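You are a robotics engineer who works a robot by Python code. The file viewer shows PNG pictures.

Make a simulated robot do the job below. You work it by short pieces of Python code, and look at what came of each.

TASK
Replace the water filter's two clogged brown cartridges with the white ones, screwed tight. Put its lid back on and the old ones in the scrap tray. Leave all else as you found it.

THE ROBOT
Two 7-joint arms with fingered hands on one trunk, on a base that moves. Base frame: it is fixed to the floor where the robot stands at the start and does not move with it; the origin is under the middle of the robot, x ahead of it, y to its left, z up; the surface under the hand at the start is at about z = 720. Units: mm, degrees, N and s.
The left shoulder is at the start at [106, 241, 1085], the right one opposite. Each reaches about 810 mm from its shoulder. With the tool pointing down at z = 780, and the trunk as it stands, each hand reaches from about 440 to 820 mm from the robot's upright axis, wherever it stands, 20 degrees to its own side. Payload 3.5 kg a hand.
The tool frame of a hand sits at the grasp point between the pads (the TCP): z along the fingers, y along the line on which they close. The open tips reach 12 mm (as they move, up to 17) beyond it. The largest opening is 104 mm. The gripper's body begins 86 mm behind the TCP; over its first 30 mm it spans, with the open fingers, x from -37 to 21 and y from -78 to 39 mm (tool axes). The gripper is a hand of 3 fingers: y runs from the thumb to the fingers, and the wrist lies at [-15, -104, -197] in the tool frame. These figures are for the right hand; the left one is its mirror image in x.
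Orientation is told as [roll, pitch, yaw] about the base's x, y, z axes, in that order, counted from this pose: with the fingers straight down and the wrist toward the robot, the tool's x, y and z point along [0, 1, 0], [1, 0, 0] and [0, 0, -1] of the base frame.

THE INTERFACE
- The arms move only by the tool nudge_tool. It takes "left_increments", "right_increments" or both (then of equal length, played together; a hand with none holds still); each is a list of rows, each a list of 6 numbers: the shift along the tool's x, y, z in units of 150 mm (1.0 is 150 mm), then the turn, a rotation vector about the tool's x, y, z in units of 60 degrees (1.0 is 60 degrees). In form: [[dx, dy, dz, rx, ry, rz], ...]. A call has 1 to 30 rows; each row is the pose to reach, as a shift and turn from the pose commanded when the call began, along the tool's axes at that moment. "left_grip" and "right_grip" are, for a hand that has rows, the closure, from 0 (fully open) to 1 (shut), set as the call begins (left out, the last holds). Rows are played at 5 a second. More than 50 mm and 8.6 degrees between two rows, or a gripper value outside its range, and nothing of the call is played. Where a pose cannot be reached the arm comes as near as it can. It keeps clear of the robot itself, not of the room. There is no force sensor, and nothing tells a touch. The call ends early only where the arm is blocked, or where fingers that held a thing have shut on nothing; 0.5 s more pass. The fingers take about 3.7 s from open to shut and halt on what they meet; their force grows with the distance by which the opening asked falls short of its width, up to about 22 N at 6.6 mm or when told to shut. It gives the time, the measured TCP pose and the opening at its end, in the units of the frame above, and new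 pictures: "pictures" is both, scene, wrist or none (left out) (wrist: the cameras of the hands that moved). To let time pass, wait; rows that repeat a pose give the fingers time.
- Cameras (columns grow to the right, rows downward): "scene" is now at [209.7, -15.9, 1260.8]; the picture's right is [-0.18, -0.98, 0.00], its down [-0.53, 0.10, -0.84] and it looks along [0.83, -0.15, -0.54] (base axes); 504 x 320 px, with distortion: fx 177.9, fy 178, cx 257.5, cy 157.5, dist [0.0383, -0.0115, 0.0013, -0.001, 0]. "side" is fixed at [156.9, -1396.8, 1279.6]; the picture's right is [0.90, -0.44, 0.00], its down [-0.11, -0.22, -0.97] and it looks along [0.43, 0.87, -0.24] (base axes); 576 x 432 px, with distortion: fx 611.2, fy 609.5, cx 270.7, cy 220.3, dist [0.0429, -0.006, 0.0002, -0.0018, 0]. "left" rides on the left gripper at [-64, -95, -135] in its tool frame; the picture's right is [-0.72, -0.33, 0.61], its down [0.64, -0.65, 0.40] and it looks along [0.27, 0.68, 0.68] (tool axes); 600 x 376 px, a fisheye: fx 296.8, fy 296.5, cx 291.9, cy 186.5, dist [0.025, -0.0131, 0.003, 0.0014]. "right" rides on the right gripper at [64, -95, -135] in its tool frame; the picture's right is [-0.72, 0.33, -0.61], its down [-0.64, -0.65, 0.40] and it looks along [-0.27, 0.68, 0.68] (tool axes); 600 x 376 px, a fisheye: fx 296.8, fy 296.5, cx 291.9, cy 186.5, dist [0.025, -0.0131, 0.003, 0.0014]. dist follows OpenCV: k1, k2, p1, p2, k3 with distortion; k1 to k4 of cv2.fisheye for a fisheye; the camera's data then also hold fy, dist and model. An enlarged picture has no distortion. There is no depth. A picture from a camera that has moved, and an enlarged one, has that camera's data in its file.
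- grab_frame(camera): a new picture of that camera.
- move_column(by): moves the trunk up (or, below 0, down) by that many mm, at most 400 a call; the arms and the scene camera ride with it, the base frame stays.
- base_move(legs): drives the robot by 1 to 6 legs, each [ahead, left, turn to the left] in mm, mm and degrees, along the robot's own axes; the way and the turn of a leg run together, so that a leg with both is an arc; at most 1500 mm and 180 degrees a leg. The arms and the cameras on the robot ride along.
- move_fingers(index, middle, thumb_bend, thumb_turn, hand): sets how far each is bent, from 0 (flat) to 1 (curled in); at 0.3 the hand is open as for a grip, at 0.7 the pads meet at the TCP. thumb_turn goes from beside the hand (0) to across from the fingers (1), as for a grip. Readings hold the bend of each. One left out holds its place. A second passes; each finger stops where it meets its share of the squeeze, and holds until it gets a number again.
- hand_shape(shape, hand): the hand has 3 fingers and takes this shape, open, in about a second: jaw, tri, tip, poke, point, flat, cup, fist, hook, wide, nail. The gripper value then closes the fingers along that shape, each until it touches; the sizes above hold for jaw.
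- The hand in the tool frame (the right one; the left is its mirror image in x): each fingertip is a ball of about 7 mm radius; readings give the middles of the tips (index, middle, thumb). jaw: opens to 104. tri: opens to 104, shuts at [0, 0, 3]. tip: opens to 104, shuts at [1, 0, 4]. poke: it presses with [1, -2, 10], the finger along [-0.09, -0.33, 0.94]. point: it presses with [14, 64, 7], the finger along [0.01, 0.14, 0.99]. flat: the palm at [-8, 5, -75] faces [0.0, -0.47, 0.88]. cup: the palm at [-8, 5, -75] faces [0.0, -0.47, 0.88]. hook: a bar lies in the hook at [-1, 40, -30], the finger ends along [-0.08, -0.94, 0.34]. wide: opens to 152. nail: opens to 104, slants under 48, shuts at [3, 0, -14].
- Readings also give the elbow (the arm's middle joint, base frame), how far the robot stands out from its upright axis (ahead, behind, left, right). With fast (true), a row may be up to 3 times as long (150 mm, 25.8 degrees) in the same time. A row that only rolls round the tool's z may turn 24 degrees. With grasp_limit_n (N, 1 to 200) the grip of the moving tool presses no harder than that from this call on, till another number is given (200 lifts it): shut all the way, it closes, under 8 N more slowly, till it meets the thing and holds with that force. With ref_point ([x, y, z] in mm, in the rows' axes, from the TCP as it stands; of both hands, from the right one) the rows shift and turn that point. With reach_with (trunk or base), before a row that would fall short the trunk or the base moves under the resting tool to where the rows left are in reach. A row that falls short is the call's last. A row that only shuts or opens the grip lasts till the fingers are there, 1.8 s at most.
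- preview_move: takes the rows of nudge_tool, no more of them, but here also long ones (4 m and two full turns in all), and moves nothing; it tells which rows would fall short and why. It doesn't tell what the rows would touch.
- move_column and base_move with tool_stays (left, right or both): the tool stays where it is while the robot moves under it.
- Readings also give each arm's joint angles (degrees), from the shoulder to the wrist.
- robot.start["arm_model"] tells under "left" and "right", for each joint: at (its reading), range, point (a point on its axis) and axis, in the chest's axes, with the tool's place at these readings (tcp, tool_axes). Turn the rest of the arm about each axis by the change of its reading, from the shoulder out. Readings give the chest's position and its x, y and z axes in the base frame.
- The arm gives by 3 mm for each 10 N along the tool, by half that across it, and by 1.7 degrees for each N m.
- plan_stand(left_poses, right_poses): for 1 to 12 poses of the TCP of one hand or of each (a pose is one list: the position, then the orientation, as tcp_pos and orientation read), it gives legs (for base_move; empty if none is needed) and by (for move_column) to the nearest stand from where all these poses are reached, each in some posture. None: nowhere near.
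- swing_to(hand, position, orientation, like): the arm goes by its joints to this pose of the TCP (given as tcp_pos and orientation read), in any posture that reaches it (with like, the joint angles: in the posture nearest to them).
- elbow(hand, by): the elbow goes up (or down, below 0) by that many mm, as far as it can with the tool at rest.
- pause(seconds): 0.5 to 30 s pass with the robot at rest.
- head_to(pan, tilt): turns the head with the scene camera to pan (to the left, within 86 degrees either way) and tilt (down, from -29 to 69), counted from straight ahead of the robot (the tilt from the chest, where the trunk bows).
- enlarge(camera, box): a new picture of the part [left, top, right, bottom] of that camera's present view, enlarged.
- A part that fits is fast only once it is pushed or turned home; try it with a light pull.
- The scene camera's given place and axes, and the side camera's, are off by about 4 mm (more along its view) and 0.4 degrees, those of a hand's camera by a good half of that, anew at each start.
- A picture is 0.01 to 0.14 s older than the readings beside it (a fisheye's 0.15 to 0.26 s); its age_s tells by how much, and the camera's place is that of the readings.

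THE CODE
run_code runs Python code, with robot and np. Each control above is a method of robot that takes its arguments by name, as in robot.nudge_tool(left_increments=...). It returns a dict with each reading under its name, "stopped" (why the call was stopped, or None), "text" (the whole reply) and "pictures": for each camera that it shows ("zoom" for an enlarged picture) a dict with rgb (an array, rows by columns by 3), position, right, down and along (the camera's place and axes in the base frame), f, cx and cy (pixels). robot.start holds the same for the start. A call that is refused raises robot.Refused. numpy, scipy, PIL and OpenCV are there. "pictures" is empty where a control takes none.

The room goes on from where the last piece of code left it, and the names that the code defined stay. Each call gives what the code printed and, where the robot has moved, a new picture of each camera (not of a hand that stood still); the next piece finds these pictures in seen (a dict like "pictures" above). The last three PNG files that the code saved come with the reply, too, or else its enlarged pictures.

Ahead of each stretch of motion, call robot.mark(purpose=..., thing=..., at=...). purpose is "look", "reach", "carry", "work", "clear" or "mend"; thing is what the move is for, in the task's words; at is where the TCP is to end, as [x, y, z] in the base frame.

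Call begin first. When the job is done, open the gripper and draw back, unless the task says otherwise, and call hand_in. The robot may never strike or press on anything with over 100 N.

Request:
begin()

```text
The code runs in /workdir/runs/start0.
time_s: 0.0
left_tcp_pos: [544.9, 53.9, 1173.5]
left_orientation: [0.0, -0.1, 0.0]
left_opening: 103.9
left_shape: jaw
left_bend: [0.3, 0.3, 0.3, 0.97]
left_fingertips: [[-6.7, 57.7, 2.8], [11.1, 59.8, 4.0], [-0.5, -59.5, 1.9]]
left_joint angles: [122.2, 11.9, -56.6, 83.1, 66.0, -115.2, 60.3]
left_elbow: [385.1, 277.7, 1193.4]
right_tcp_pos: [398.4, -336.1, 1173.7]
right_orientation: [0.1, 0.0, 0.0]
right_opening: 103.7
right_shape: jaw
right_bend: [0.3, 0.3, 0.3, 0.97]
right_fingertips: [[6.6, 58.2, 2.4], [-10.7, 59.9, 4.0], [0.7, -59.4, 2.3]]
right_joint angles: [130.3, 69.2, -54.0, 114.9, -82.1, 115.2, -133.7]
right_elbow: [214.1, -513.4, 1157.4]
trunk travel left (down, up): [-184.0, 570.0]
robot x, y, heading: [4.4, 1.2, -0.1]
stands out: [621.0, 240.0, 353.0, 587.0]
chest position: [85.9, 0.5, 1090.2]
chest axes: [[0.971, 0.0, -0.2391], [0.0, 1.0, 0.0], [0.2391, 0.0, 0.971]]
head pan, tilt: [-10.2, 32.9]
at 0 s; pictures: scene, right, left, side
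```

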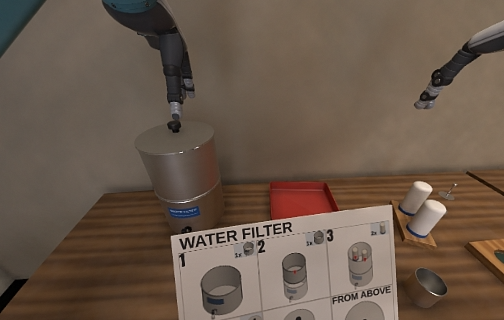

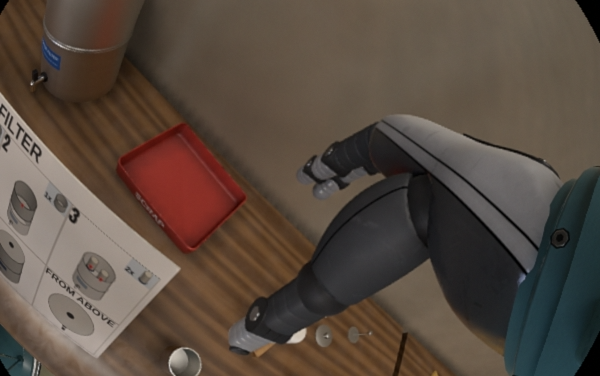

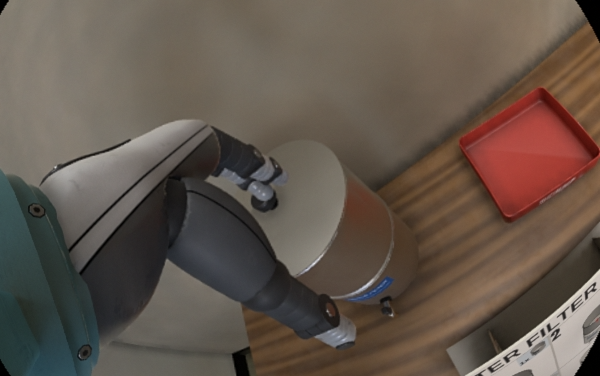

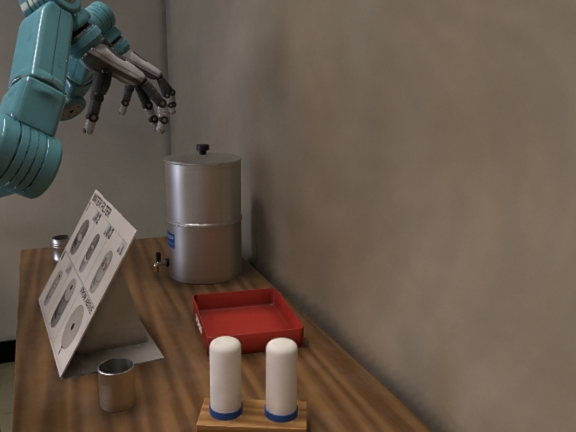

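```python
import json
print({k:(v if k!='pictures' else list(v.keys())) for k,v in robot.start.items()})
from PIL import Image
def save(p,name,s=1):
    im=Image.fromarray(p['rgb'])
    if s!=1: im=im.resize((int(im.width*s),int(im.height*s)),Image.LANCZOS)
    im.save(name)
r=robot.enlarge(camera='scene',box=[160,195,410,320])
print(r['text'])
print({k:v for k,v in r['pictures']['zoom'].items() if k!='rgb'}, r['pictures']['zoom']['rgb'].shape)
r=robot.enlarge(camera='scene',box=[380,160,504,320])
r=robot.enlarge(camera='scene',box=[110,100,250,240])
```

```text
{'stopped': None, 'text': 'time_s: 0.0\nleft_tcp_pos: [544.9, 53.9, 1173.5]\nleft_orientation: [0.0, -0.1, 0.0]\nleft_opening: 103.9\nleft_shape: jaw\nleft_bend: [0.3, 0.3, 0.3, 0.97]\nleft_fingertips: [[-6.7, 57.7, 2.8], [11.1, 59.8, 4.0], [-0.5, -59.5, 1.9]]\nleft_joint angles: [122.2, 11.9, -56.6, 83.1, 66.0, -115.2, 60.3]\nleft_elbow: [385.1, 277.7, 1193.4]\nright_tcp_pos: [398.4, -336.1, 1173.7]\nright_orientation: [0.1, 0.0, 0.0]\nright_opening: 103.7\nright_shape: jaw\nright_bend: [0.3, 0.3, 0.3, 0.97]\nright_fingertips: [[6.6, 58.2, 2.4], [-10.7, 59.9, 4.0], [0.7, -59.4, 2.3]]\nright_joint angles: [130.3, 69.2, -54.0, 114.9, -82.1, 115.2, -133.7]\nright_elbow: [214.1, -513.4, 1157.4]\ntrunk travel left (down, up): [-184.0, 570.0]\nrobot x, y, heading: [4.4, 1.2, -0.1]\nstands out: [621.0, 240.0, 353.0, 587.0]\nchest position: [85.9, 0.5, 1090.2]\nchest axes: [[0.971, 0.0, -0.2391], [0.0, 1.0, 0.0], [0.2391, 0.0, 0.971]]\nhead pan, tilt: [-10.2, 32.9]', 'time_s': 0.0, 'left_tcp_pos': [544.9, 53.9, 1173.5], 'left_orientation': [0.0, -0.1, 0.0], 'left_opening': 103.9, 'left_shape': 'jaw', 'left_bend': [0.3, 0.3, 0.3, 0.97], 'left_fingertips': [[-6.7, 57.7, 2.8], [11.1, 59.8, 4.0], [-0.5, -59.5, 1.9]], 'left_joint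 angles': [122.2, 11.9, -56.6, 83.1, 66.0, -115.2, 60.3], 'left_elbow': [385.1, 277.7, 1193.4], 'right_tcp_pos': [398.4, -336.1, 1173.7], 'right_orientation': [0.1, 0.0, 0.0], 'right_opening': 103.7, 'right_shape': 'jaw', 'right_bend': [0.3, 0.3, 0.3, 0.97], 'right_fingertips': [[6.6, 58.2, 2.4], [-10.7, 59.9, 4.0], [0.7, -59.4, 2.3]], 'right_joint angles': [130.3, 69.2, -54.0, 114.9, -82.1, 115.2, -133.7], 'right_elbow': [214.1, -513.4, 1157.4], 'trunk travel left (down, up)': [-184.0, 570.0], 'robot x, y, heading': [4.4, 1.2, -0.1], 'stands out': [621.0, 240.0, 353.0, 587.0], 'chest position': [85.9, 0.5, 1090.2], 'chest axes': [[0.971, 0.0, -0.2391], [0.0, 1.0, 0.0], [0.2391, 0.0, 0.971]], 'head pan, tilt': [-10.2, 32.9], 'pictures': ['scene', 'right', 'left', 'side'], 'arm_model': {'left': {'at': [122.16, 11.89, -56.58, 83.05, 66.04, -115.17, 60.27], 'range': [[-66.0, 170.0], [-23.0, 147.0], [-147.0, 147.0], [2.0, 144.0], [-164.0, 164.0], [-115.0, 115.0], [-172.0, 172.0]], 'point': [[20.0, 173.5, 0.0], [20.0, 240.5, 0.0], [95.0, 259.2, 47.1], [265.6, 279.2, 173.1], [285.6, 217.9, 241.0], [276.8, 69.1, 357.7], [319.5, 69.1, 323.0]], 'axis': [[0.0, -1.0, 0.0], [-0.5323, 0.0, 0.8466], [-0.8284, -0.206, -0.5209], [0.5403, -0.539, -0.6462], [0.0463, 0.7858, -0.6167], [-0.5483, -0.4961, -0.6732], [-0.7754, 0.0001, 0.6314]], 'slides': [False, False, False, False, False, False, False], 'tcp': [425.4, 54.0, 191.2], 'tool_axes': [[0.0, 1.0, -0.0002], [0.971, 0.0001, 0.2393], [0.2393, -0.0002, -0.971]]}, 'right': {'at': [130.28, 69.15, -54.04, 114.89, -82.07, 115.16, -133.71], 'range': [[-66.0, 170.0], [-23.0, 147.0], [-147.0, 147.0], [2.0, 144.0], [-164.0, 164.0], [-115.0, 115.0], [-172.0, 172.0]], 'point': [[20.0, -173.5, 0.0], [20.0, -240.5, 0.0], [44.6, -325.1, 20.8], [107.6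, -514.1, 96.3], [122.8, -476.6, 180.7], [135.1, -352.7, 323.3], [177.8, -352.7, 288.6]], 'axis': [[0.0, -1.0, 0.0], [0.6465, 0.0, -0.7629], [0.2715, -0.9345, 0.2301], [-0.9419, -0.209, 0.2628], [0.0649, 0.6547, 0.7531], [-0.4562, 0.6907, -0.5611], [0.7757, -0.0004, -0.6311]], 'slides': [False, False, False, False, False, False, False], 'tcp': [283.8, -337.7, 156.8], 'tool_axes': [[0.0, 1.0, -0.0005], [0.9709, 0.0001, 0.2397], [0.2397, -0.0005, -0.9709]]}}}
2.05 times; it has an f, cx and cy of its own
{'position': array([ 209.7,  -15.9, 1260.8]), 'right': array([-0.1764, -0.9843,  0.    ]), 'down': array([-0.5345,  0.0958, -0.8397]), 'along': array([ 0.8265, -0.1481, -0.543 ]), 'f': 364.9, 'cx': 197.3, 'cy': -9.0, 'age_s': 0.045} (319, 504, 3)
at 0 s; pictures: 002_zoom.png, 003_zoom.png, 004_zoom.png
```

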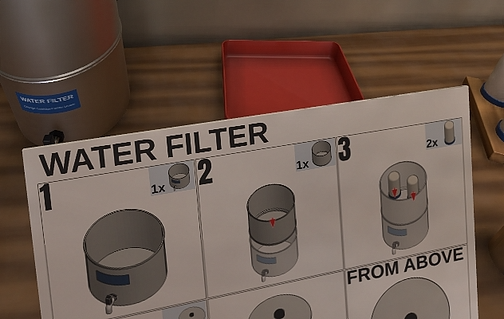

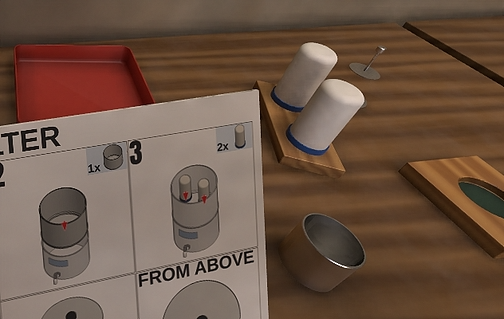

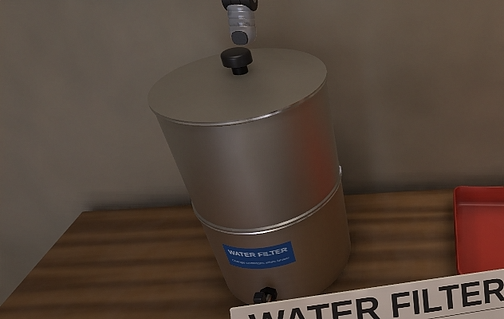

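```python
S0=robot.start['pictures']
robot.mark(purpose='look',thing='instruction card and counter',at=[544.9,53.9,1173.5])
r=robot.head_to(pan=-10,tilt=50)
S1=r['pictures']['scene']
print({k:v for k,v in S1.items() if k!='rgb'})
save(S1,'s1.png',2)
r=robot.enlarge(camera='scene',box=[165,140,400,300]); save(r['pictures']['zoom'],'z1.png',2)
r=robot.enlarge(camera='side',box=[130,120,330,300]); save(r['pictures']['zoom'],'z2.png',1.5)
```

```text
{'position': array([ 197.6,  -13.4, 1235.6]), 'right': array([-0.1721, -0.9851,  0.    ]), 'down': array([-0.754 ,  0.1318, -0.6435]), 'along': array([ 0.6339, -0.1108, -0.7654]), 'f': 177.9, 'cx': 257.5, 'cy': 157.5, 'fy': 178.0, 'dist': array([ 0.0383, -0.0115,  0.0013, -0.001 ,  0.    ]), 'model': 'radial', 'age_s': 0.047}
at 1 s; pictures: scene, side, s1.png, z1.png, z2.png
```

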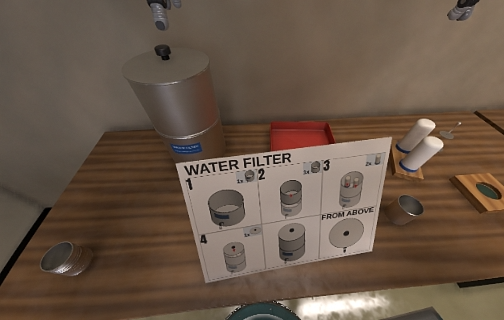

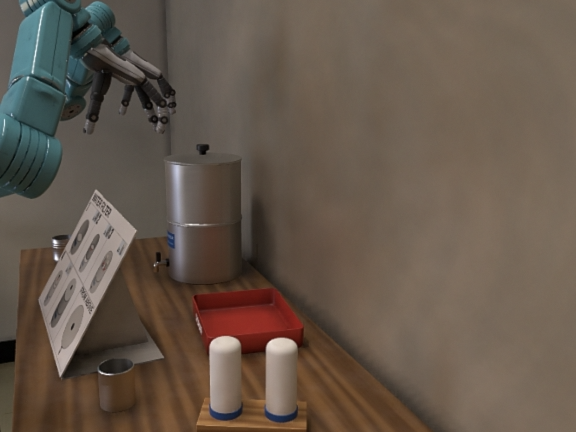

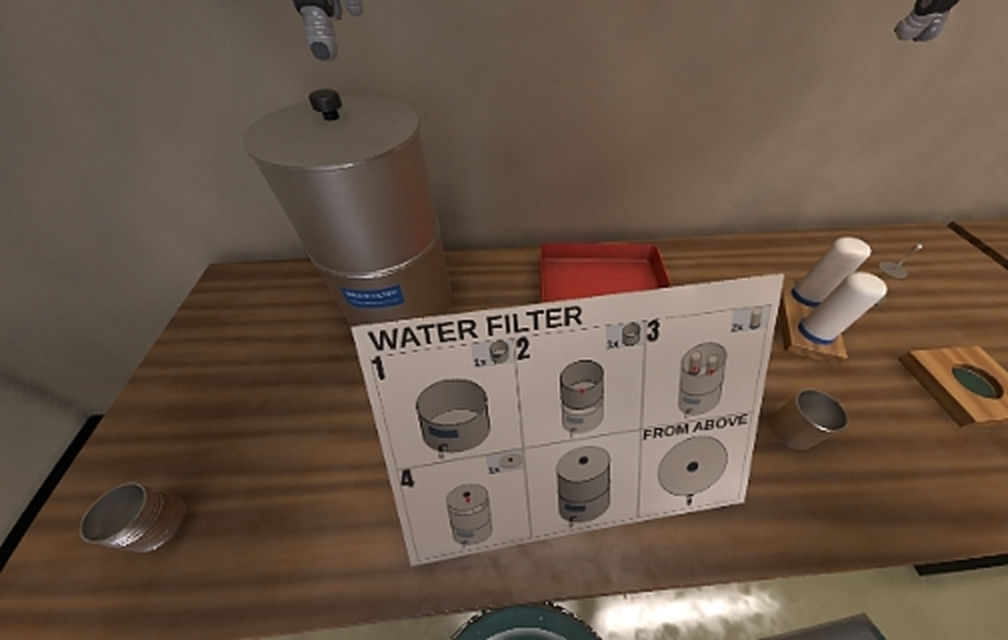

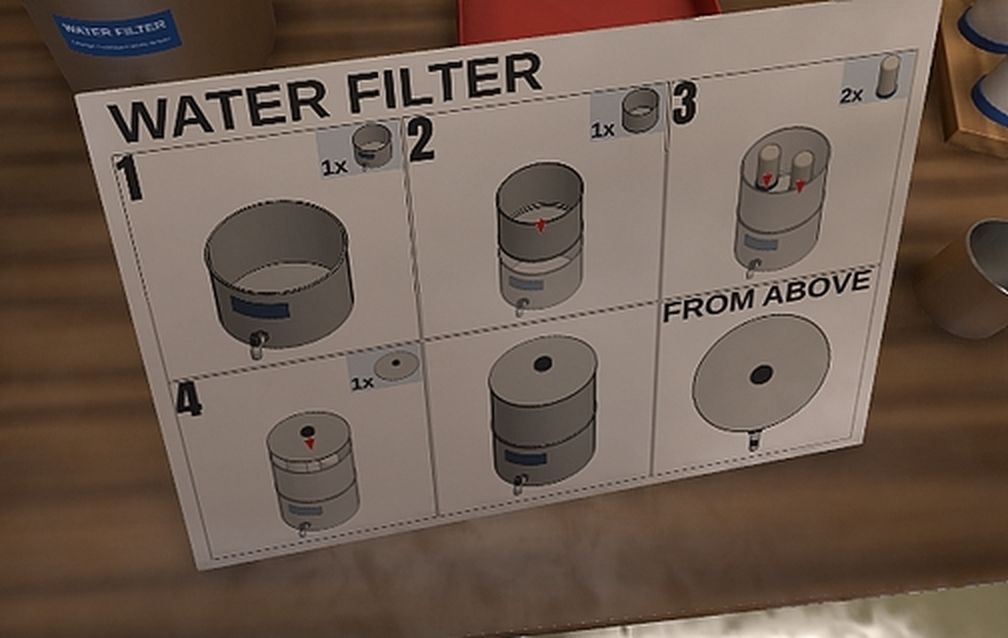

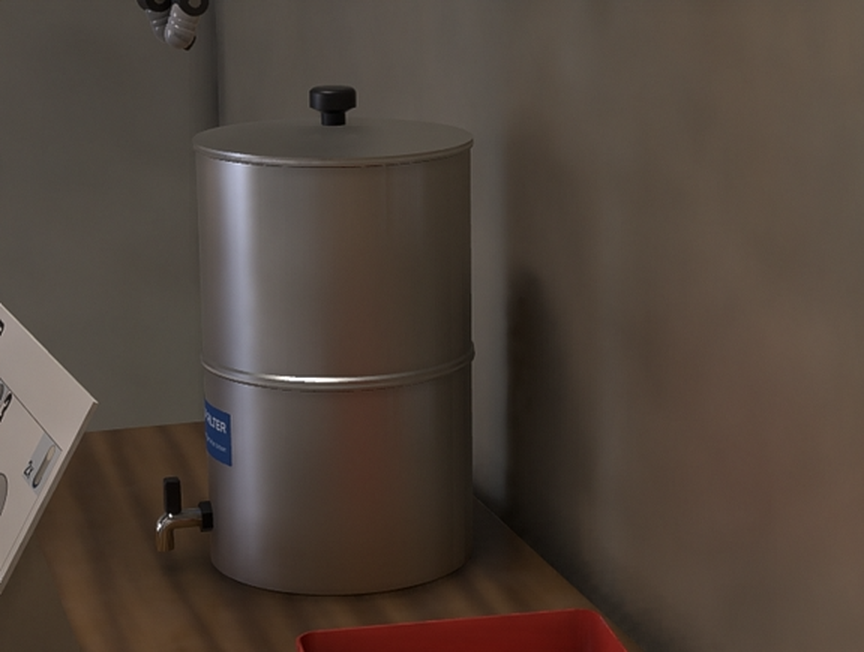

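```python
import cv2
from scipy.spatial.transform import Rotation as Rot
from scipy.optimize import least_squares
np.set_printoptions(precision=2,suppress=True,linewidth=160)
def Kof(p): return np.array([[p['f'],0,p['cx']],[0,p.get('fy',p['f']),p['cy']],[0,0,1.]])
def Rof(p): return np.array([p['right'],p['down'],p['along']],float)
def ray(p,u,v):
    K=Kof(p); pt=np.array([[[u,v]]],float)
    d=p.get('dist')
    if d is None: x,y=(u-K[0,2])/K[0,0],(v-K[1,2])/K[1,1]
    elif p.get('model')=='radial': x,y=cv2.undistortPointsIter(pt,K,np.array(d,float),None,None,(3,100,1e-10))[0,0]
    else: x,y=cv2.fisheye.undistortPoints(pt,K,np.array(d,float))[0,0]
    w=Rof(p).T@np.array([x,y,1.]); return np.array(p['position'],float),w/np.linalg.norm(w)
def proj(p,P):
    P=np.atleast_2d(np.array(P,float)); Q=(P-p['position'])@Rof(p).T; K=Kof(p); d=p.get('dist')
    if d is None: uv=(Q[:,:2]/Q[:,2:])*[K[0,0],K[1,1]]+K[:2,2]
    elif p.get('model')=='radial': uv=cv2.projectPoints(Q,np.zeros(3),np.zeros(3),K,np.array(d,float))[0][:,0]
    else:
        rr=np.hypot(Q[:,0],Q[:,1]); th=np.arctan2(rr,Q[:,2]); td=th*(1+d[0]*th**2+d[1]*th**4+d[2]*th**6+d[3]*th**8)
        uv=Q[:,:2]/np.maximum(rr,1e-9)[:,None]*td[:,None]*[K[0,0],K[1,1]]+K[:2,2]
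    return uv
def onz(p,u,v,z):
    o,w=ray(p,u,v); return o+w*(z-o[2])/w[2]
def tri(*obs):
    A=np.zeros((3,3));b=np.zeros(3); rs=[ray(*o) for o in obs]
    for o,w in rs:
        M=np.eye(3)-np.outer(w,w);A+=M;b+=M@o
    X=np.linalg.solve(A,b)
    return X,[round(float(np.linalg.norm(np.cross(X-o,w))),1) for o,w in rs]
def zoom(cam,box,name=None,s=2):
    p=robot.enlarge(camera=cam,box=[int(b) for b in box])['pictures']['zoom']
    p=dict(p)
    if s!=1:
        p['rgb']=cv2.resize(p['rgb'],None,fx=s,fy=s,interpolation=cv2.INTER_CUBIC)
        p['f']*=s;p['cx']=(p['cx']+.5)*s-.5;p['cy']=(p['cy']+.5)*s-.5
        if 'fy' in p: p['fy']*=s
    if name: save(p,name)
    return p
Za=zoom('scene',[110,30,230,105],'a.png')
Zb=zoom('side',[155,125,251,197],'b.png')
Zc=zoom('left',[215,130,365,280],'c.png')
for z in (Za,Zb,Zc): print({k:v for k,v in z.items() if k!='rgb'})
```

```text
{'position': array([ 197.6,  -13.4, 1235.6]), 'right': array([-0.17, -0.99,  0.  ]), 'down': array([-0.75,  0.13, -0.64]), 'along': array([ 0.63, -0.11, -0.77]), 'f': 1529.0, 'cx': 1239.5, 'cy': 1080.5, 'age_s': 0.047}
{'position': array([  156.9, -1396.8,  1279.6]), 'right': array([ 0.9 , -0.44,  0.  ]), 'down': array([-0.11, -0.22, -0.97]), 'along': array([ 0.43,  0.87, -0.24]), 'f': 7351.6, 'cx': 1388.7, 'cy': 1149.5, 'age_s': 0.032}
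{'position': array([ 449.6,   -9.6, 1309.3]), 'right': array([-0.33, -0.72, -0.61]), 'down': array([-0.65,  0.64, -0.4 ]), 'along': array([ 0.68,  0.27, -0.68]), 'f': 2253.2, 'cx': 616.3, 'cy': 447.1, 'age_s': 0.239}
at 1 s; pictures: a.png, b.png, c.png
```

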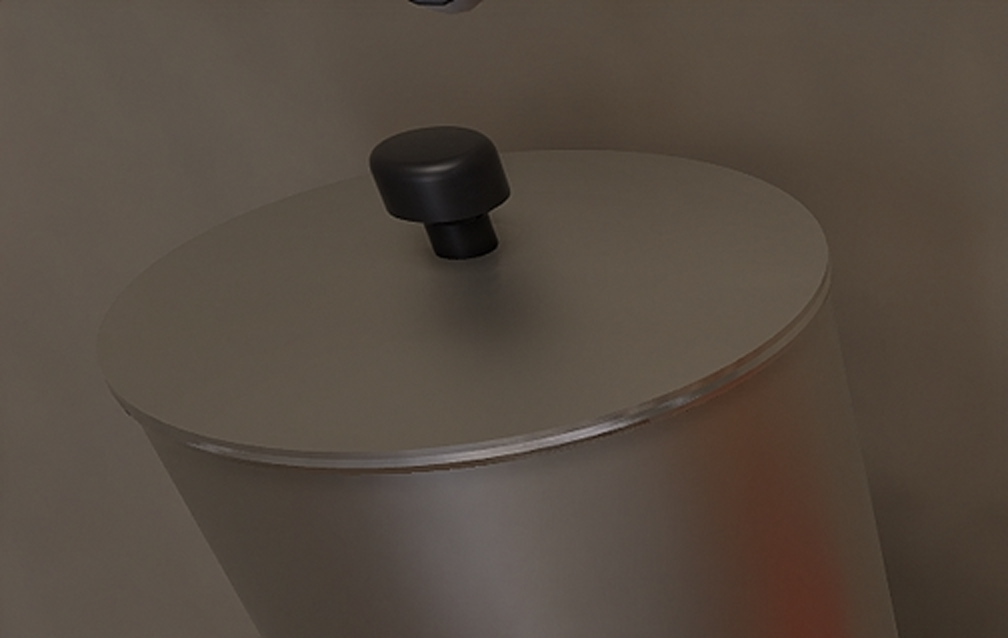

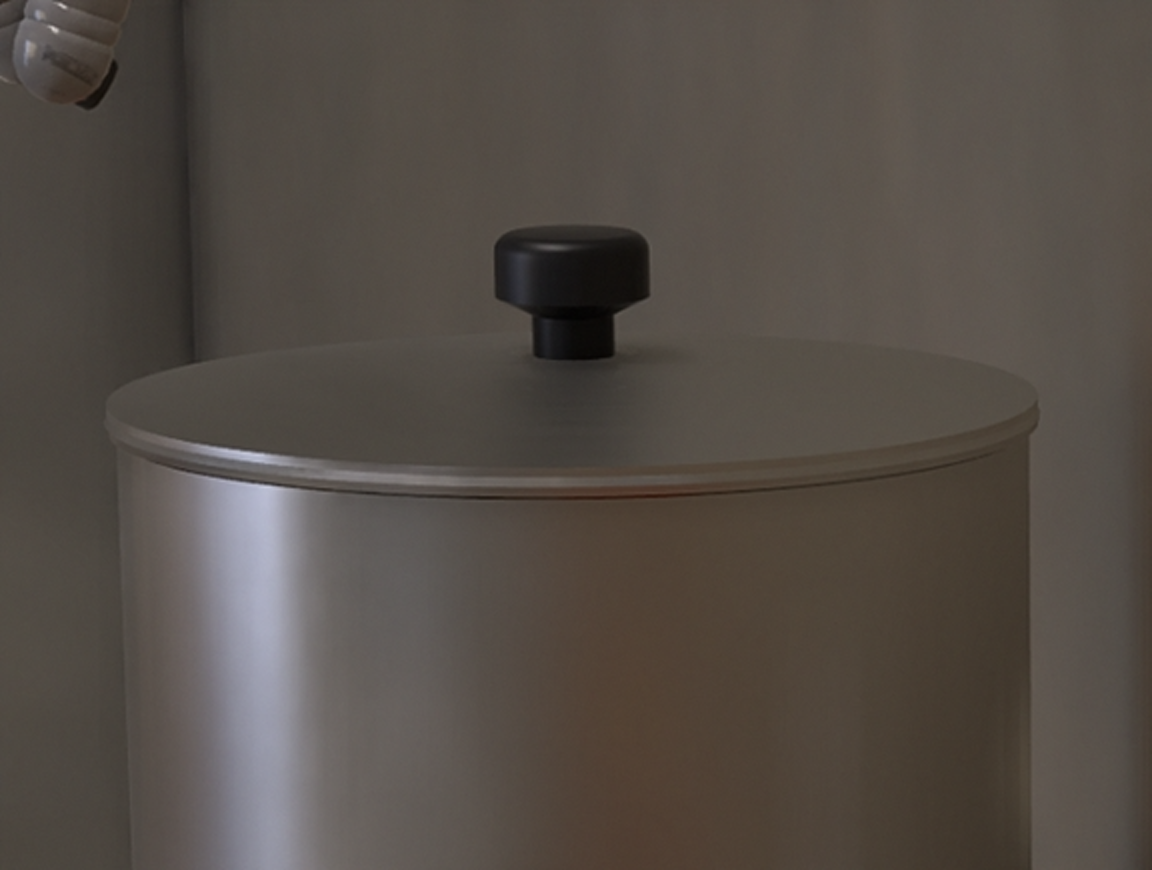

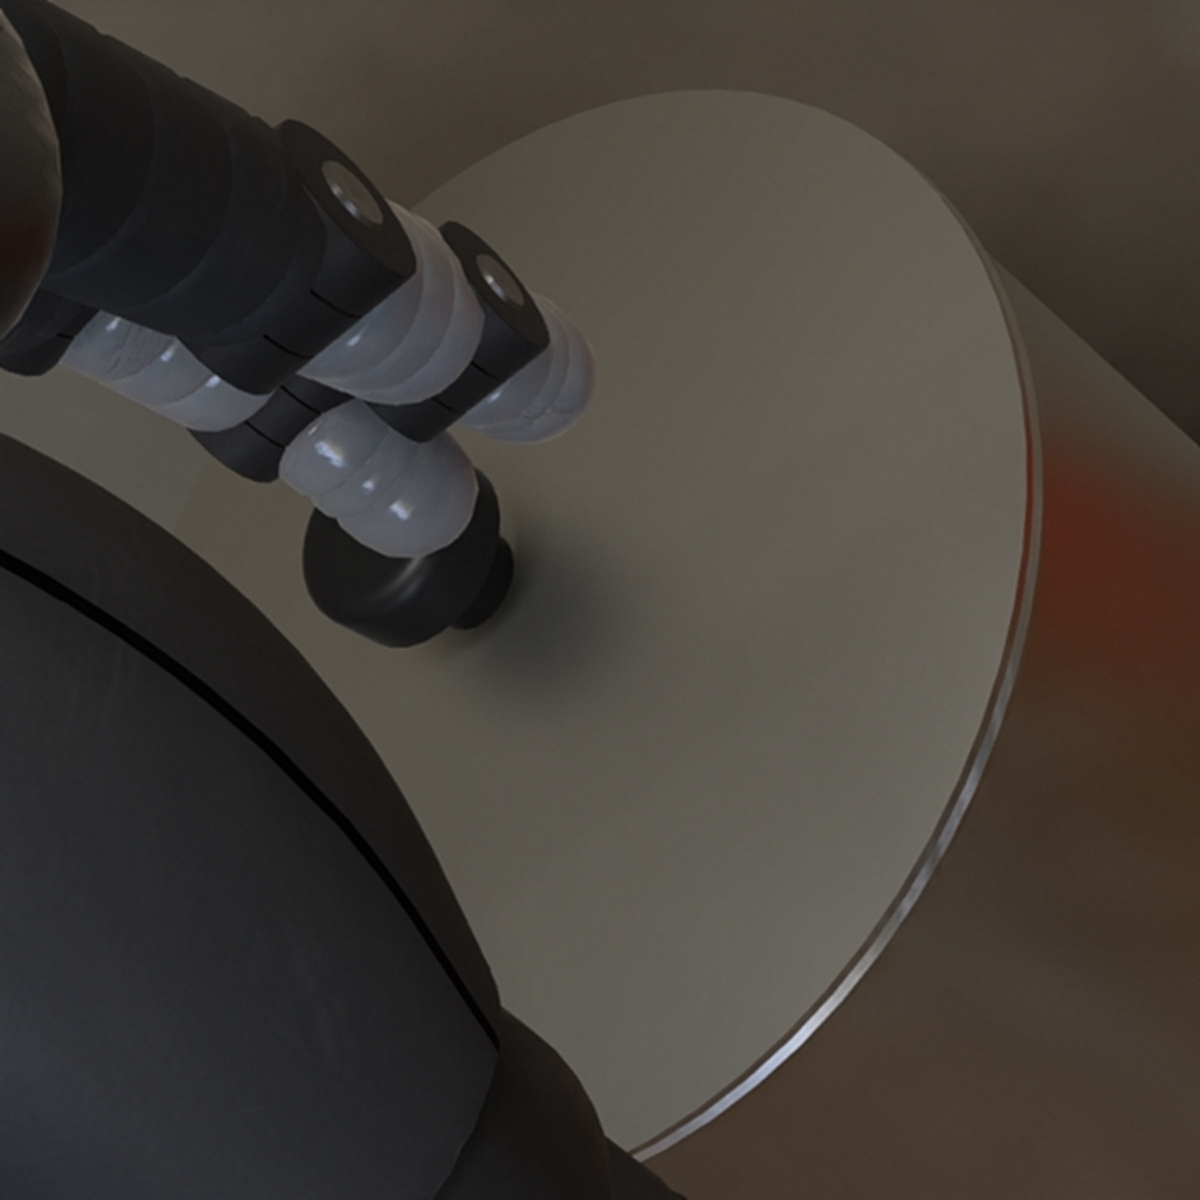

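```python
print('knob top',tri((Za,432,148),(Zb,572,235)))
print('knob top',tri((Za,432,148),(Zb,572,235),(Zc,372,540)))
print('stem base',tri((Za,466,246),(Zb,574,354),(Zc,472,585)))
def circle(c,r,n=100):
    t=np.linspace(0,2*np.pi,n);return np.c_[c[0]+r*np.cos(t),c[1]+r*np.sin(t),np.full(n,c[2])]
def fitcircle(obs,x0,fix={}):
    # obs: list of (pic, pts)
    def full(x):
        x=np.array(x,float)
        for k,v in fix.items(): x[k]=v
        return x
    def res(x):
        x=full(x);out=[]
        for p,pts in obs:
            uv=proj(p,circle(x[:3],x[3],1500)); sc=np.linalg.norm(x[:3]-p['position'])/p['f']
            for q in pts:
                d=np.linalg.norm(uv-q,axis=1);i=min(max(d.argmin(),1),len(uv)-2)
                t=uv[i+1]-uv[i-1];t/=np.linalg.norm(t); e=np.array(q)-uv[i]
                out.append((t[0]*e[1]-t[1]*e[0])*sc)
        return np.array(out)
    s=least_squares(res,x0,diff_step=1e-4);return full(s.x),s.fun
lidA=[(97,345),(130,400),(200,434),(380,455),(560,428),(720,372),(810,300),(829,255),(790,194),(700,160),(580,150),(300,192),(180,243),(120,295)]
lidB=[(107,408),(200,446),(400,465),(600,467),(800,455),(950,432),(1038,400),(950,360),(800,341),(300,350),(200,363)]
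lidC=[(440,188),(560,120),(710,89),(850,124),(960,218),(1020,380),(1022,550),(980,750),(880,920),(760,1055),(640,1145)]
print(fitcircle([(Za,lidA),(Zb,lidB),(Zc,lidC)],[700,190,1050,110]))
print(fitcircle([(Za,lidA),(Zc,lidC)],[700,190,1050,110]))
Zd=zoom('scene',[380,105,476,185],'a.png')
Ze=zoom('side',[185,325,325,432],'b.png')
Zf=zoom('right',[230,280,390,376],'c.png')
```

```text
knob top (array([ 706.6 ,  127.67, 1080.36]), [4.8, 4.8])
knob top (array([ 705.24,  127.09, 1079.95]), [4.0, 5.6, 1.8])
stem base (array([ 705.77,  127.08, 1054.38]), [4.4, 4.8, 0.8])
(array([ 703.1 ,  126.38, 1044.9 ,  101.78]), array([-0.52,  2.82,  4.72,  6.63,  5.51,  5.11,  2.69,  0.91, -2.91, -3.3 , -3.93, -3.78, -3.28, -3.69,  0.74, -5.84, -5.36, -4.98, -4.77, -4.48,  4.73,
        4.7 ,  4.78,  4.71,  4.93,  1.56,  1.88,  1.79,  0.84,  0.54, -1.03, -2.08, -1.27, -3.26, -4.11, -4.1 ]))
(array([ 713.4 ,  129.81, 1037.55,  104.43]), array([ 0.01, -0.76,  0.03,  1.44,  0.34,  0.37, -0.88, -0.43,  0.03,  0.4 , -0.05,  0.34,  0.85, -0.2 , -0.11,  0.1 ,  0.07, -0.34,  0.41, -0.  , -0.23,
        1.37, -0.13, -0.61, -0.38]))
at 1 s; pictures: a.png, b.png, c.png
```

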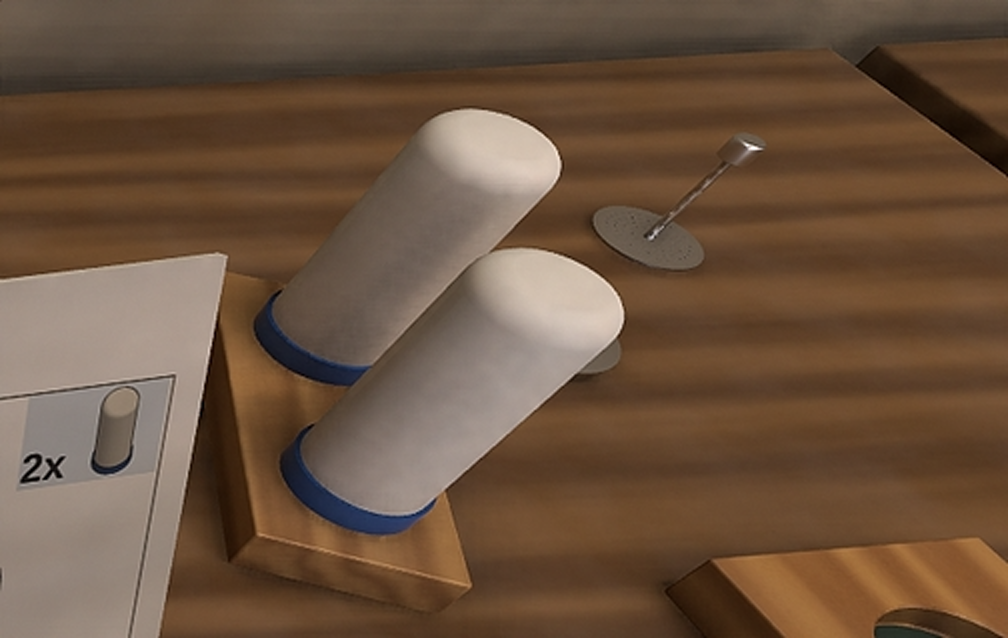

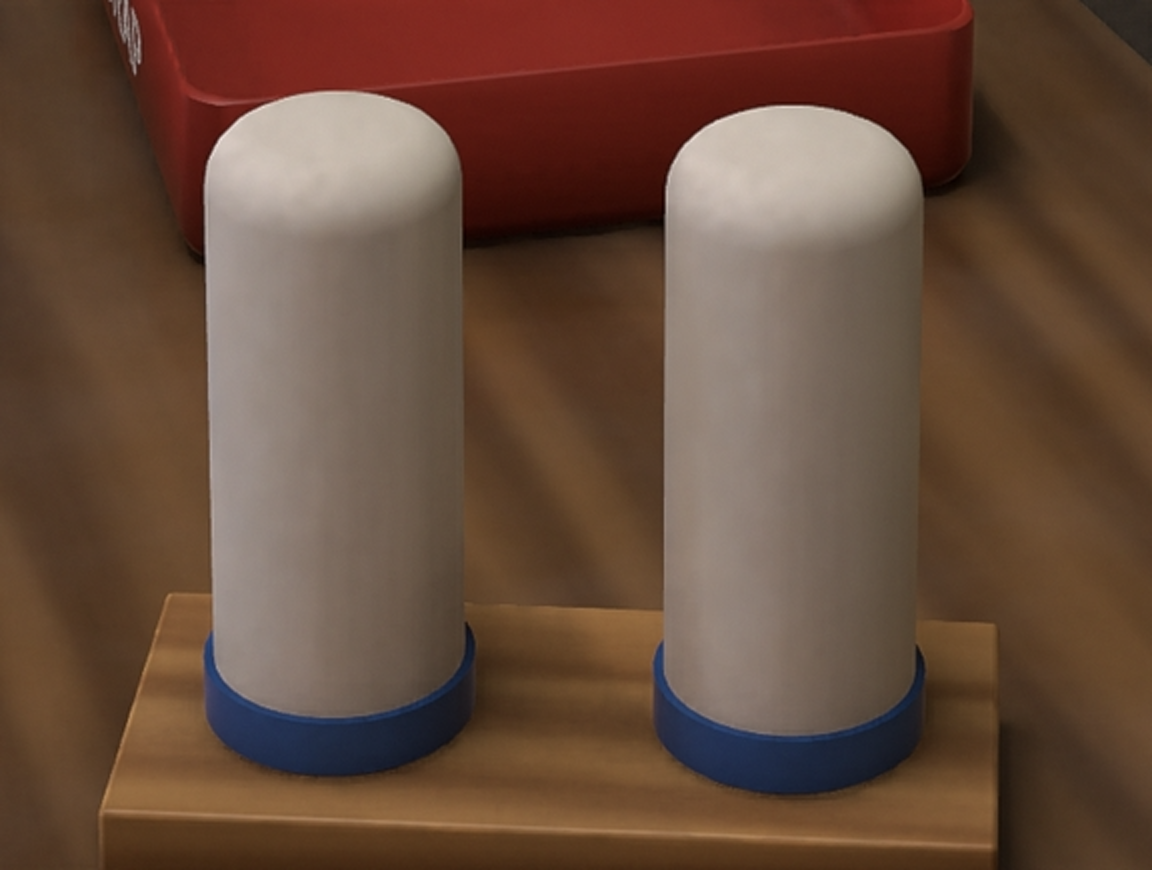

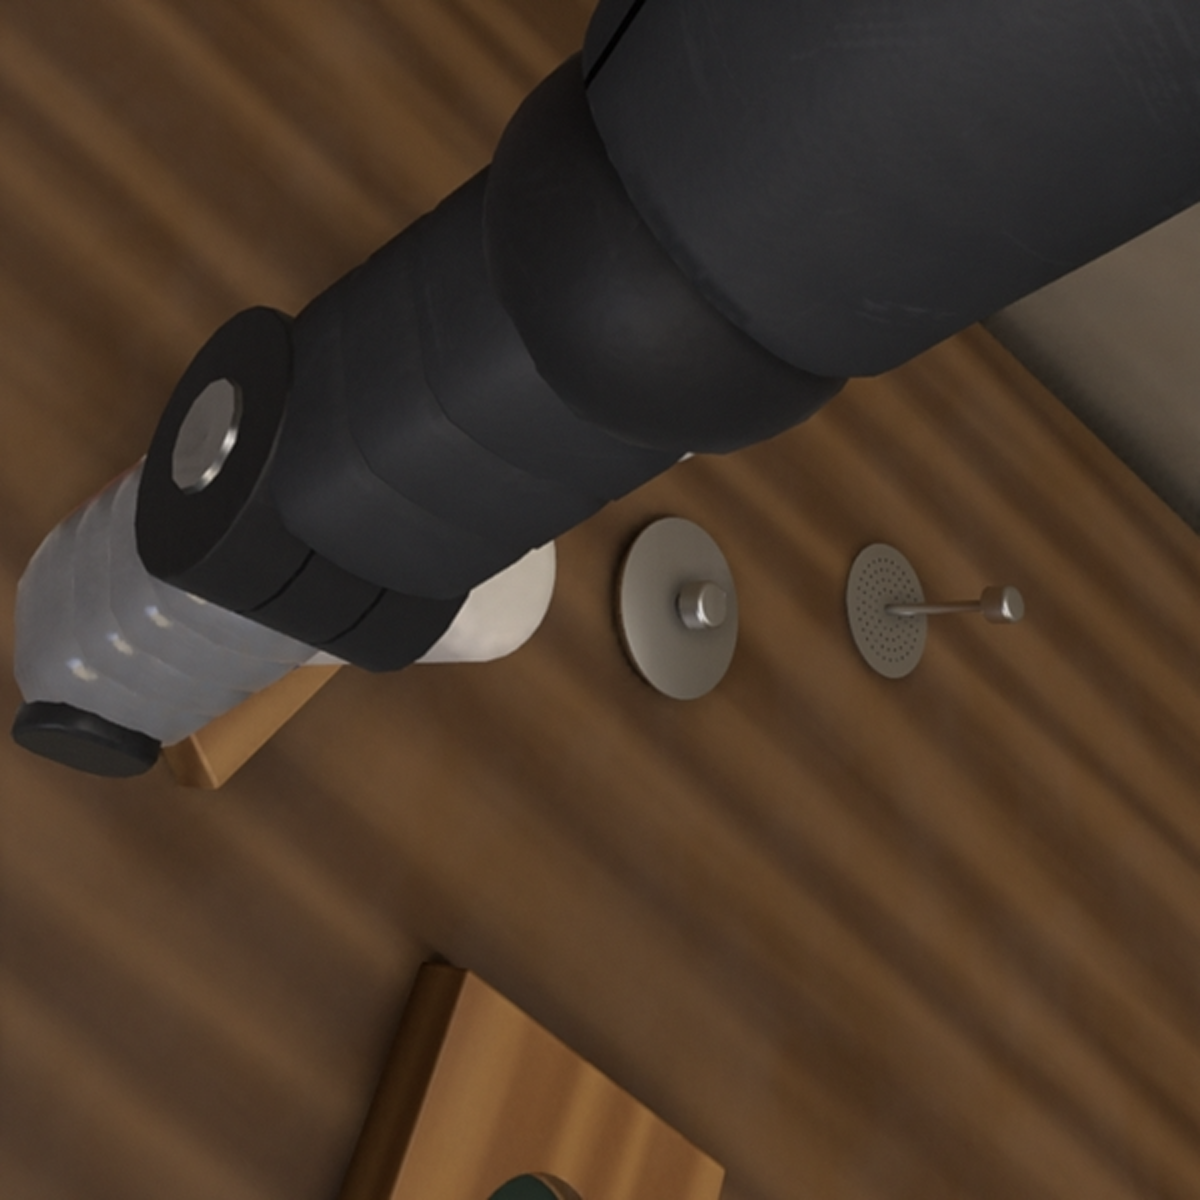

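```python
print('near top',tri((Zd,560,287),(Ze,333,135)))
print('far top',tri((Zd,498,143),(Ze,795,148)))
print('rack corner near-left top',tri((Zd,258,533),(Ze,168,594)))
print('rack corner near-right top',tri((Zd,471,586),(Ze,103,811)))
SD=S0['side'];SR=S0['right'];SL=S0['left'];SS=S0['scene']
print('card TL',tri((S1,175.5,162.5),(SD,96,190)))
print('card TR',tri((S1,391.5,137),(SD,136.5,230),(SR,181,268)))
print('card BR',tri((S1,372,251),(SD,60,377),(SR,96,358)))
print('card BL',tri((S1,205.5,282.5),(SD,38,299)))
for n,a in dict(backleft=(105,132),backright=(473,112),frontmid=(300,299),frontR=(500,276),left=(0,284),cup=(68,262),cup2=(398,215)).items(): print(n,onz(S1,*a,720))
print('tray',tri((SR,186,124),(SD,275,288),(SL,460,139)),tri((SR,117,162),(SD,193,295),(SL,508,218)),tri((SR,187,252),(SD,208,338),(SL,599,152)),tri((SR,246,197),(SD,303,327),(SL,543,87)))
print('card foot',onz(SD,164,357,720))
print(np.linalg.norm(np.array([580,-560,850])-Ze['position'])*258/Ze['f'])
```

```text
near top (array([ 478.98, -580.8 ,  867.05]), [1.5, 1.5])
far top (array([ 555.94, -622.97,  865.97]), [1.7, 1.7])
rack corner near-left top (array([ 463.43, -526.15,  746.67]), [0.5, 0.5])
rack corner near-right top (array([ 425.22, -594.09,  746.37]), [0.6, 0.6])
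card TL (array([418.95,  94.95, 990.46]), [3.6, 3.6])
card TR (array([ 412.91, -322.35,  990.29]), [4.3, 3.0, 2.1])
card BR (array([ 262.04, -319.36,  733.67]), [1.8, 1.2, 1.2])
card BL (array([267.47,  94.14, 739.01]), [2.2, 2.2])
backleft [873.37 518.05 720.  ]
backright [  726.4  -1127.42   720.  ]
frontmid [ 200.69 -110.91  720.  ]
frontR [ 162.23 -596.22  720.  ]
left [350.15 568.29 720.  ]
cup [373.02 432.52 720.  ]
cup2 [ 337.38 -456.47  720.  ]
tray (array([ 769.32, -175.23,  772.42]), [2.2, 1.3, 1.3]) (array([ 579.88, -131.45,  770.94]), [4.4, 2.4, 2.5]) (array([ 534.3 , -353.8 ,  766.68]), [7.8, 1.4, 7.2]) (array([ 721.05, -395.95,  770.97]), [1.3, 1.3, 1.3])
card foot [ 460.8  -299.26  720.  ]
53.267566969525184
at 1 s; pictures: none, as the robot has not moved
```

```python
AM=robot.start['arm_model']
R0=np.array([[0,1,0],[1,0,0],[0,0,-1.]]).T
def Rori(o): return Rot.from_euler('xyz',o,degrees=True).as_matrix()@R0
def oriR(R): return Rot.from_matrix(R@R0.T).as_euler('xyz',degrees=True)
def rod(a,t):
    a=np.array(a,float);a/=np.linalg.norm(a);K=np.array([[0,-a[2],a[1]],[a[2],0,-a[0]],[-a[1],a[0],0]]);return np.eye(3)+np.sin(t)*K+(1-np.cos(t))*K@K
def fk(h,q):
    m=AM[h];R=np.eye(3);t=np.zeros(3);pts=[];axs=[]
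    for i in range(7):
        p=np.array(m['point'][i]);pts.append(R@p+t);axs.append(R@m['axis'][i])
        Ri=rod(m['axis'][i],np.radians(q[i]-m['at'][i]));ti=p-Ri@p
        t=R@ti+t;R=R@Ri
    return R@m['tcp']+t,R@np.array(m['tool_axes']).T,np.array(pts),np.array(axs)
for h in ('left','right'):
    p,R,pts,ax=fk(h,AM[h]['at']);print(np.linalg.norm(pts[3]-pts[1]),np.linalg.norm(pts[5]-pts[3]),R.T@(pts[5]-p),R.T@ax[6])
for h in ('left','right'):
  for yaws in ([-45,0,45],[-90,-45,0,45,90],[0,45,90,135],[-135,-90,-45,0]):
    poses=[[707,y,985,0,0,a] for a in yaws for y in (82,172)]
    r=robot.plan_stand(**{h+'_poses':poses});print(h,yaws,r['text'])
r=robot.plan_stand(right_poses=[[707,172,985,0,0,a] for a in (0,45,90)]+[[556,-623,845,0,0,-30],[650,-260,850,0,0,0]],left_poses=[[560,380,760,0,0,0]]);print(r['text'])
```

```text
302.9532307139173 279.9010718093091 [  15.07 -104.45 -197.23] [-0.  -0.6 -0.8]
302.99242564790296 279.8842796585761 [ -15.08 -104.46 -197.29] [-0.   0.6  0.8]
left [-45, 0, 45] legs: [[75.0, 0.0, 0.0], [0.0, 0.0, -15.0]]
by: 0.0
left [-90, -45, 0, 45, 90] legs: [[75.0, 0.0, 0.0], [0.0, 0.0, -30.0]]
by: 0.0
left [0, 45, 90, 135] legs: [[75.0, 0.0, 0.0], [0.0, 0.0, -60.0]]
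by: 0.0
left [-135, -90, -45, 0] legs: [[75.0, 75.0, 0.0], [0.0, 0.0, -60.0]]
by: 0.0
right [-45, 0, 45] legs: [[75.0, 75.0, 0.0], [0.0, 0.0, 30.0]]
by: 0.0
right [-90, -45, 0, 45, 90] legs: [[150.0, 225.0, 0.0], [0.0, 0.0, 15.0]]
by: 0.0
right [0, 45, 90, 135] legs: [[75.0, 75.0, 0.0], [0.0, 0.0, 60.0]]
by: 0.0
right [-135, -90, -45, 0] legs: [[75.0, 150.0, 0.0], [0.0, 0.0, 60.0]]
by: 0.0
legs: [[75.0, 0.0, 0.0], [0.0, 0.0, 30.0]]
by: 0.0
at 1 s; pictures: scene, side
```

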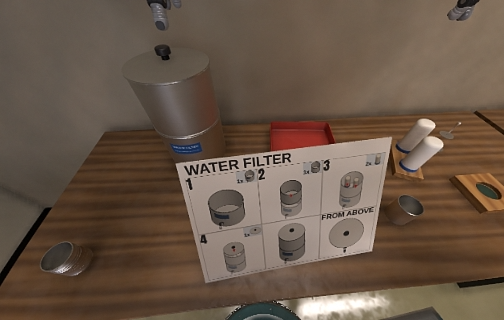

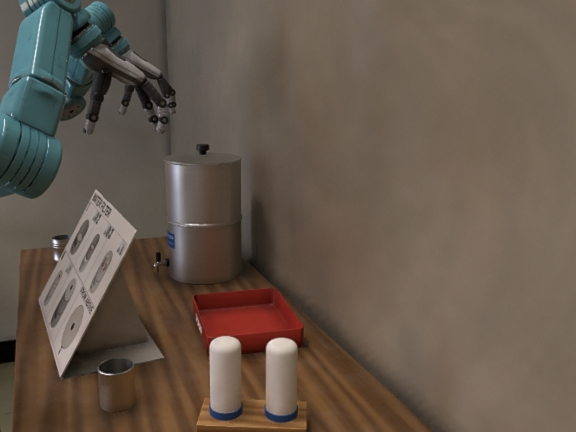

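```python
Z1=zoom('scene',[150,250,504,320],'a.png')
Z2=zoom('right',[0,240,150,376],'b.png',1.5)
Z3=zoom('side',[0,150,200,432],'c.png',1.5)
```

```text
at 1 s; pictures: a.png, b.png, c.png
```

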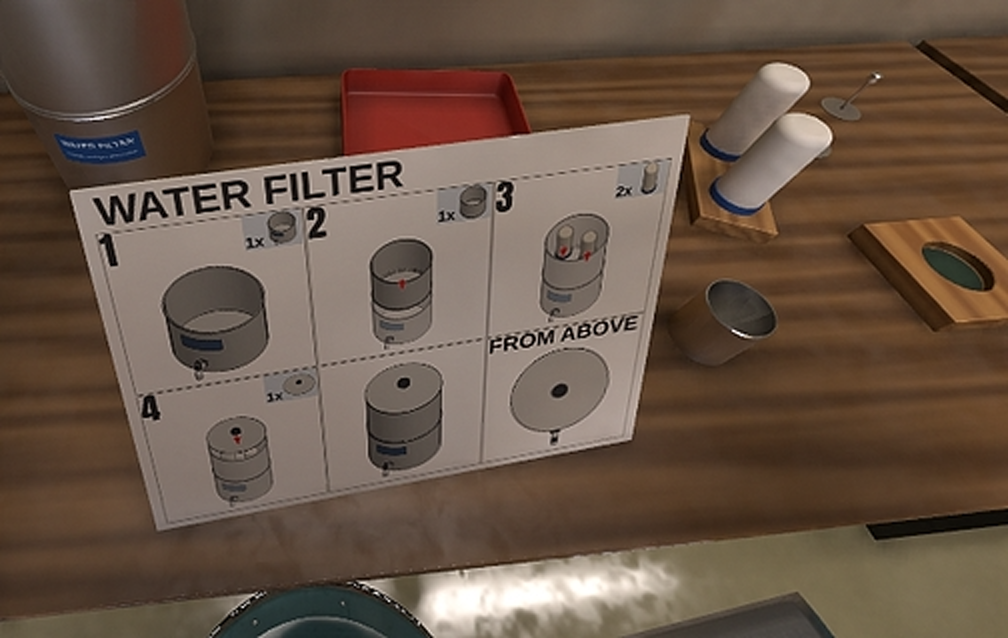

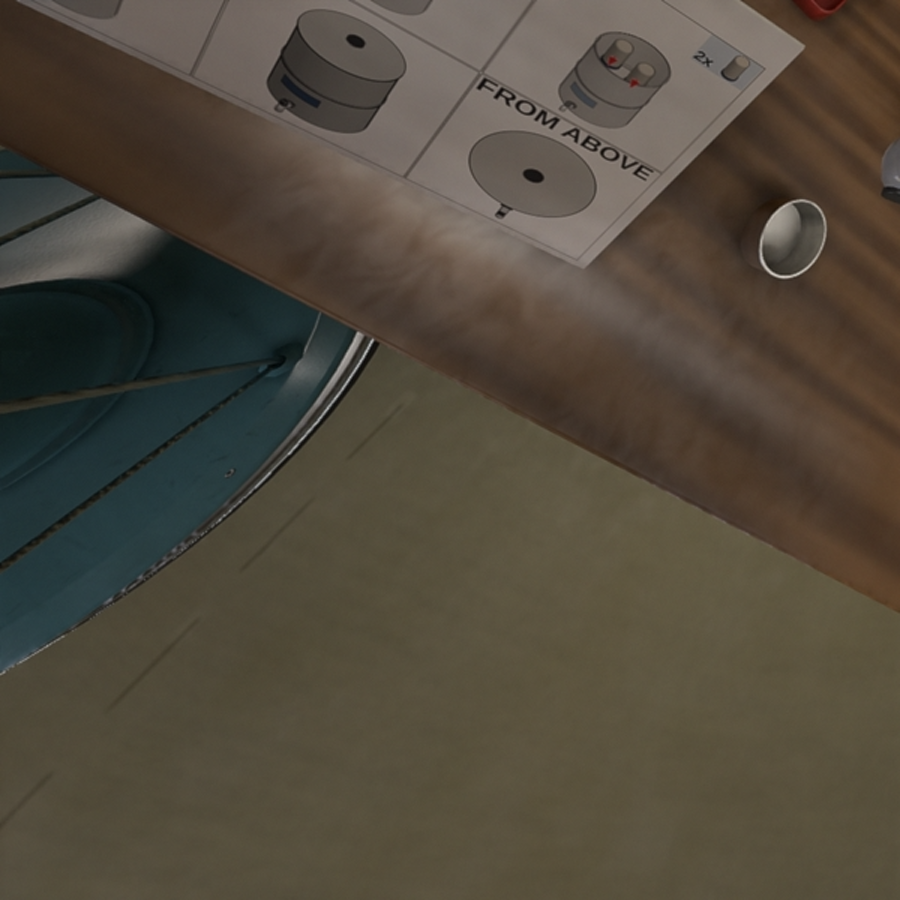

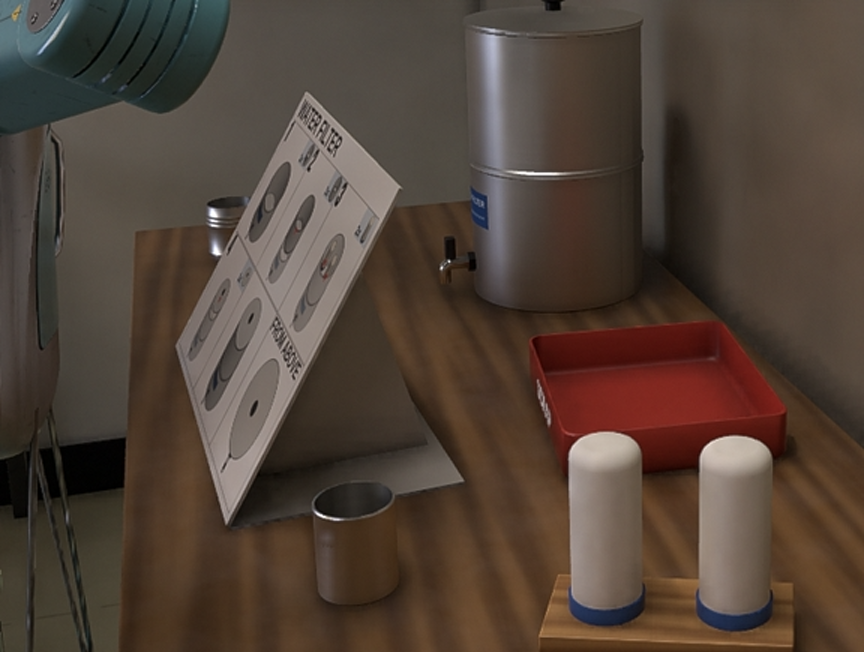

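```python
def ony(p,u,v,y):
    o,w=ray(p,u,v); return o+w*(y-o[1])/w[1]
for uv in [(65,200),(60,340),(52,410),(70,520),(92,650),(25,450)]: print(uv,ony(Z3,*uv,0))
print('edge side',onz(Z3,135,231,725),onz(Z3,119,650,725))
print('edge right cam',onz(Z2,0,148,725),onz(Z2,899,612,725))
print('edge scene',onz(Z1,0,617,725),onz(Z1,1007,505,725))
print('back edge',onz(Z3,660,265,725),onz(Z3,863,462,725), onz(Z1,220,80,725), onz(Z1,900,42,725))
print('base rim',[onz(Z2,*uv,250) for uv in [(378,342),(270,480),(0,675)]])
print('gray thing',onz(Z1,800,594,0),onz(Z1,800,594,450),onz(Z1,640,636,450),'foot',onz(Z1,872,538,0))
Z4=zoom('scene',[330,270,504,320],'a.png')
```

```text
(65, 200) [179.79   0.   930.26]
(60, 340) [161.93   0.   795.68]
(52, 410) [148.07   0.   727.36]
(70, 520) [152.15  -0.   611.6 ]
(92, 650) [157.87   0.   467.83]
(25, 450) [121.1    0.   691.82]
edge side [271.44 606.06 725.  ] [ 174.06 -450.63  725.  ]
edge right cam [210.07 -21.9  725.  ] [ 149.4 -727.   725. ]
edge scene [232.35 213.41 725.  ] [ 161.84 -605.28  725.  ]
back edge [850.65 155.34 725.  ] [ 782.21 -430.14  725.  ] [828.62   8.82 725.  ] [  732.82 -1101.05   725.  ]
base rim [array([  99.53, -223.97,  250.  ]), array([  -9.85, -241.51,  250.  ]), array([-133.04, -188.  ,  250.  ])]
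gray thing [  60.03 -921.82    0.  ] [ 110.13 -590.98  450.  ] [ 108.86 -383.27  450.  ] foot [  110.74 -1127.64     0.  ]
at 1 s; pictures: a.png
```

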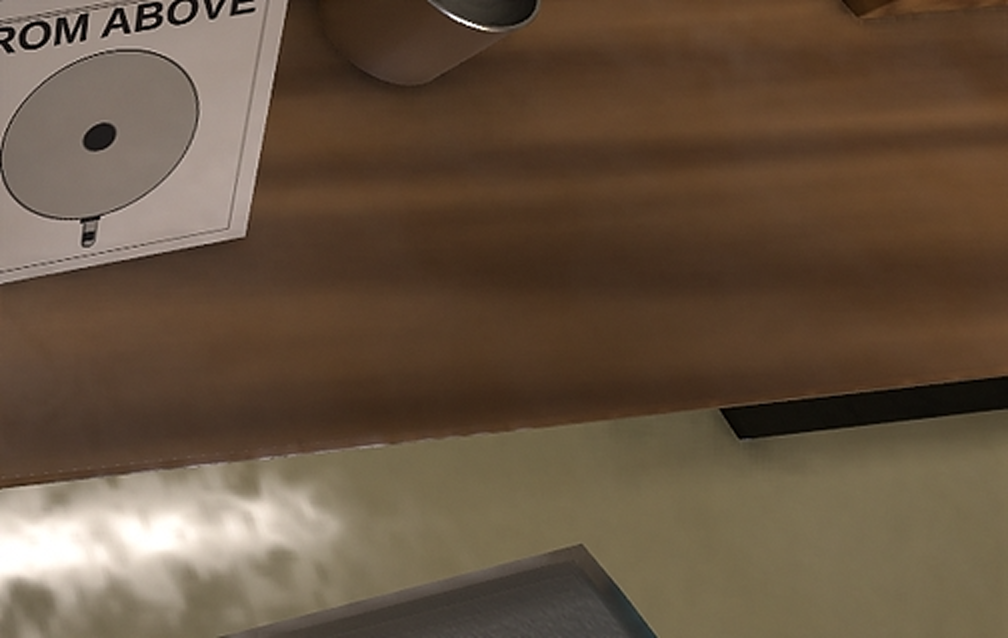

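```python
import time
t0=time.time()
for z in (850,950,1050,1150,1250,1400):
    lo,hi=600,950;by=None
    for k in range(5):
        x=(lo+hi)/2
        r=robot.plan_stand(left_poses=[[x,240,z,0,0,0]])
        if r.get('legs') is not None and len(r['legs'])==0: lo=x;by=r['by']
        else: hi=x
    print(z,lo,by,round(time.time()-t0,1))
```

```text
850 709.375 -100.0 4.5
950 687.5 -100.0 8.6
1050 643.75 0.0 12.1
1150 610.9375 100.0 15.5
1250 600 None 19.2
1400 600 None 23.3
at 1 s; pictures: scene, side
```

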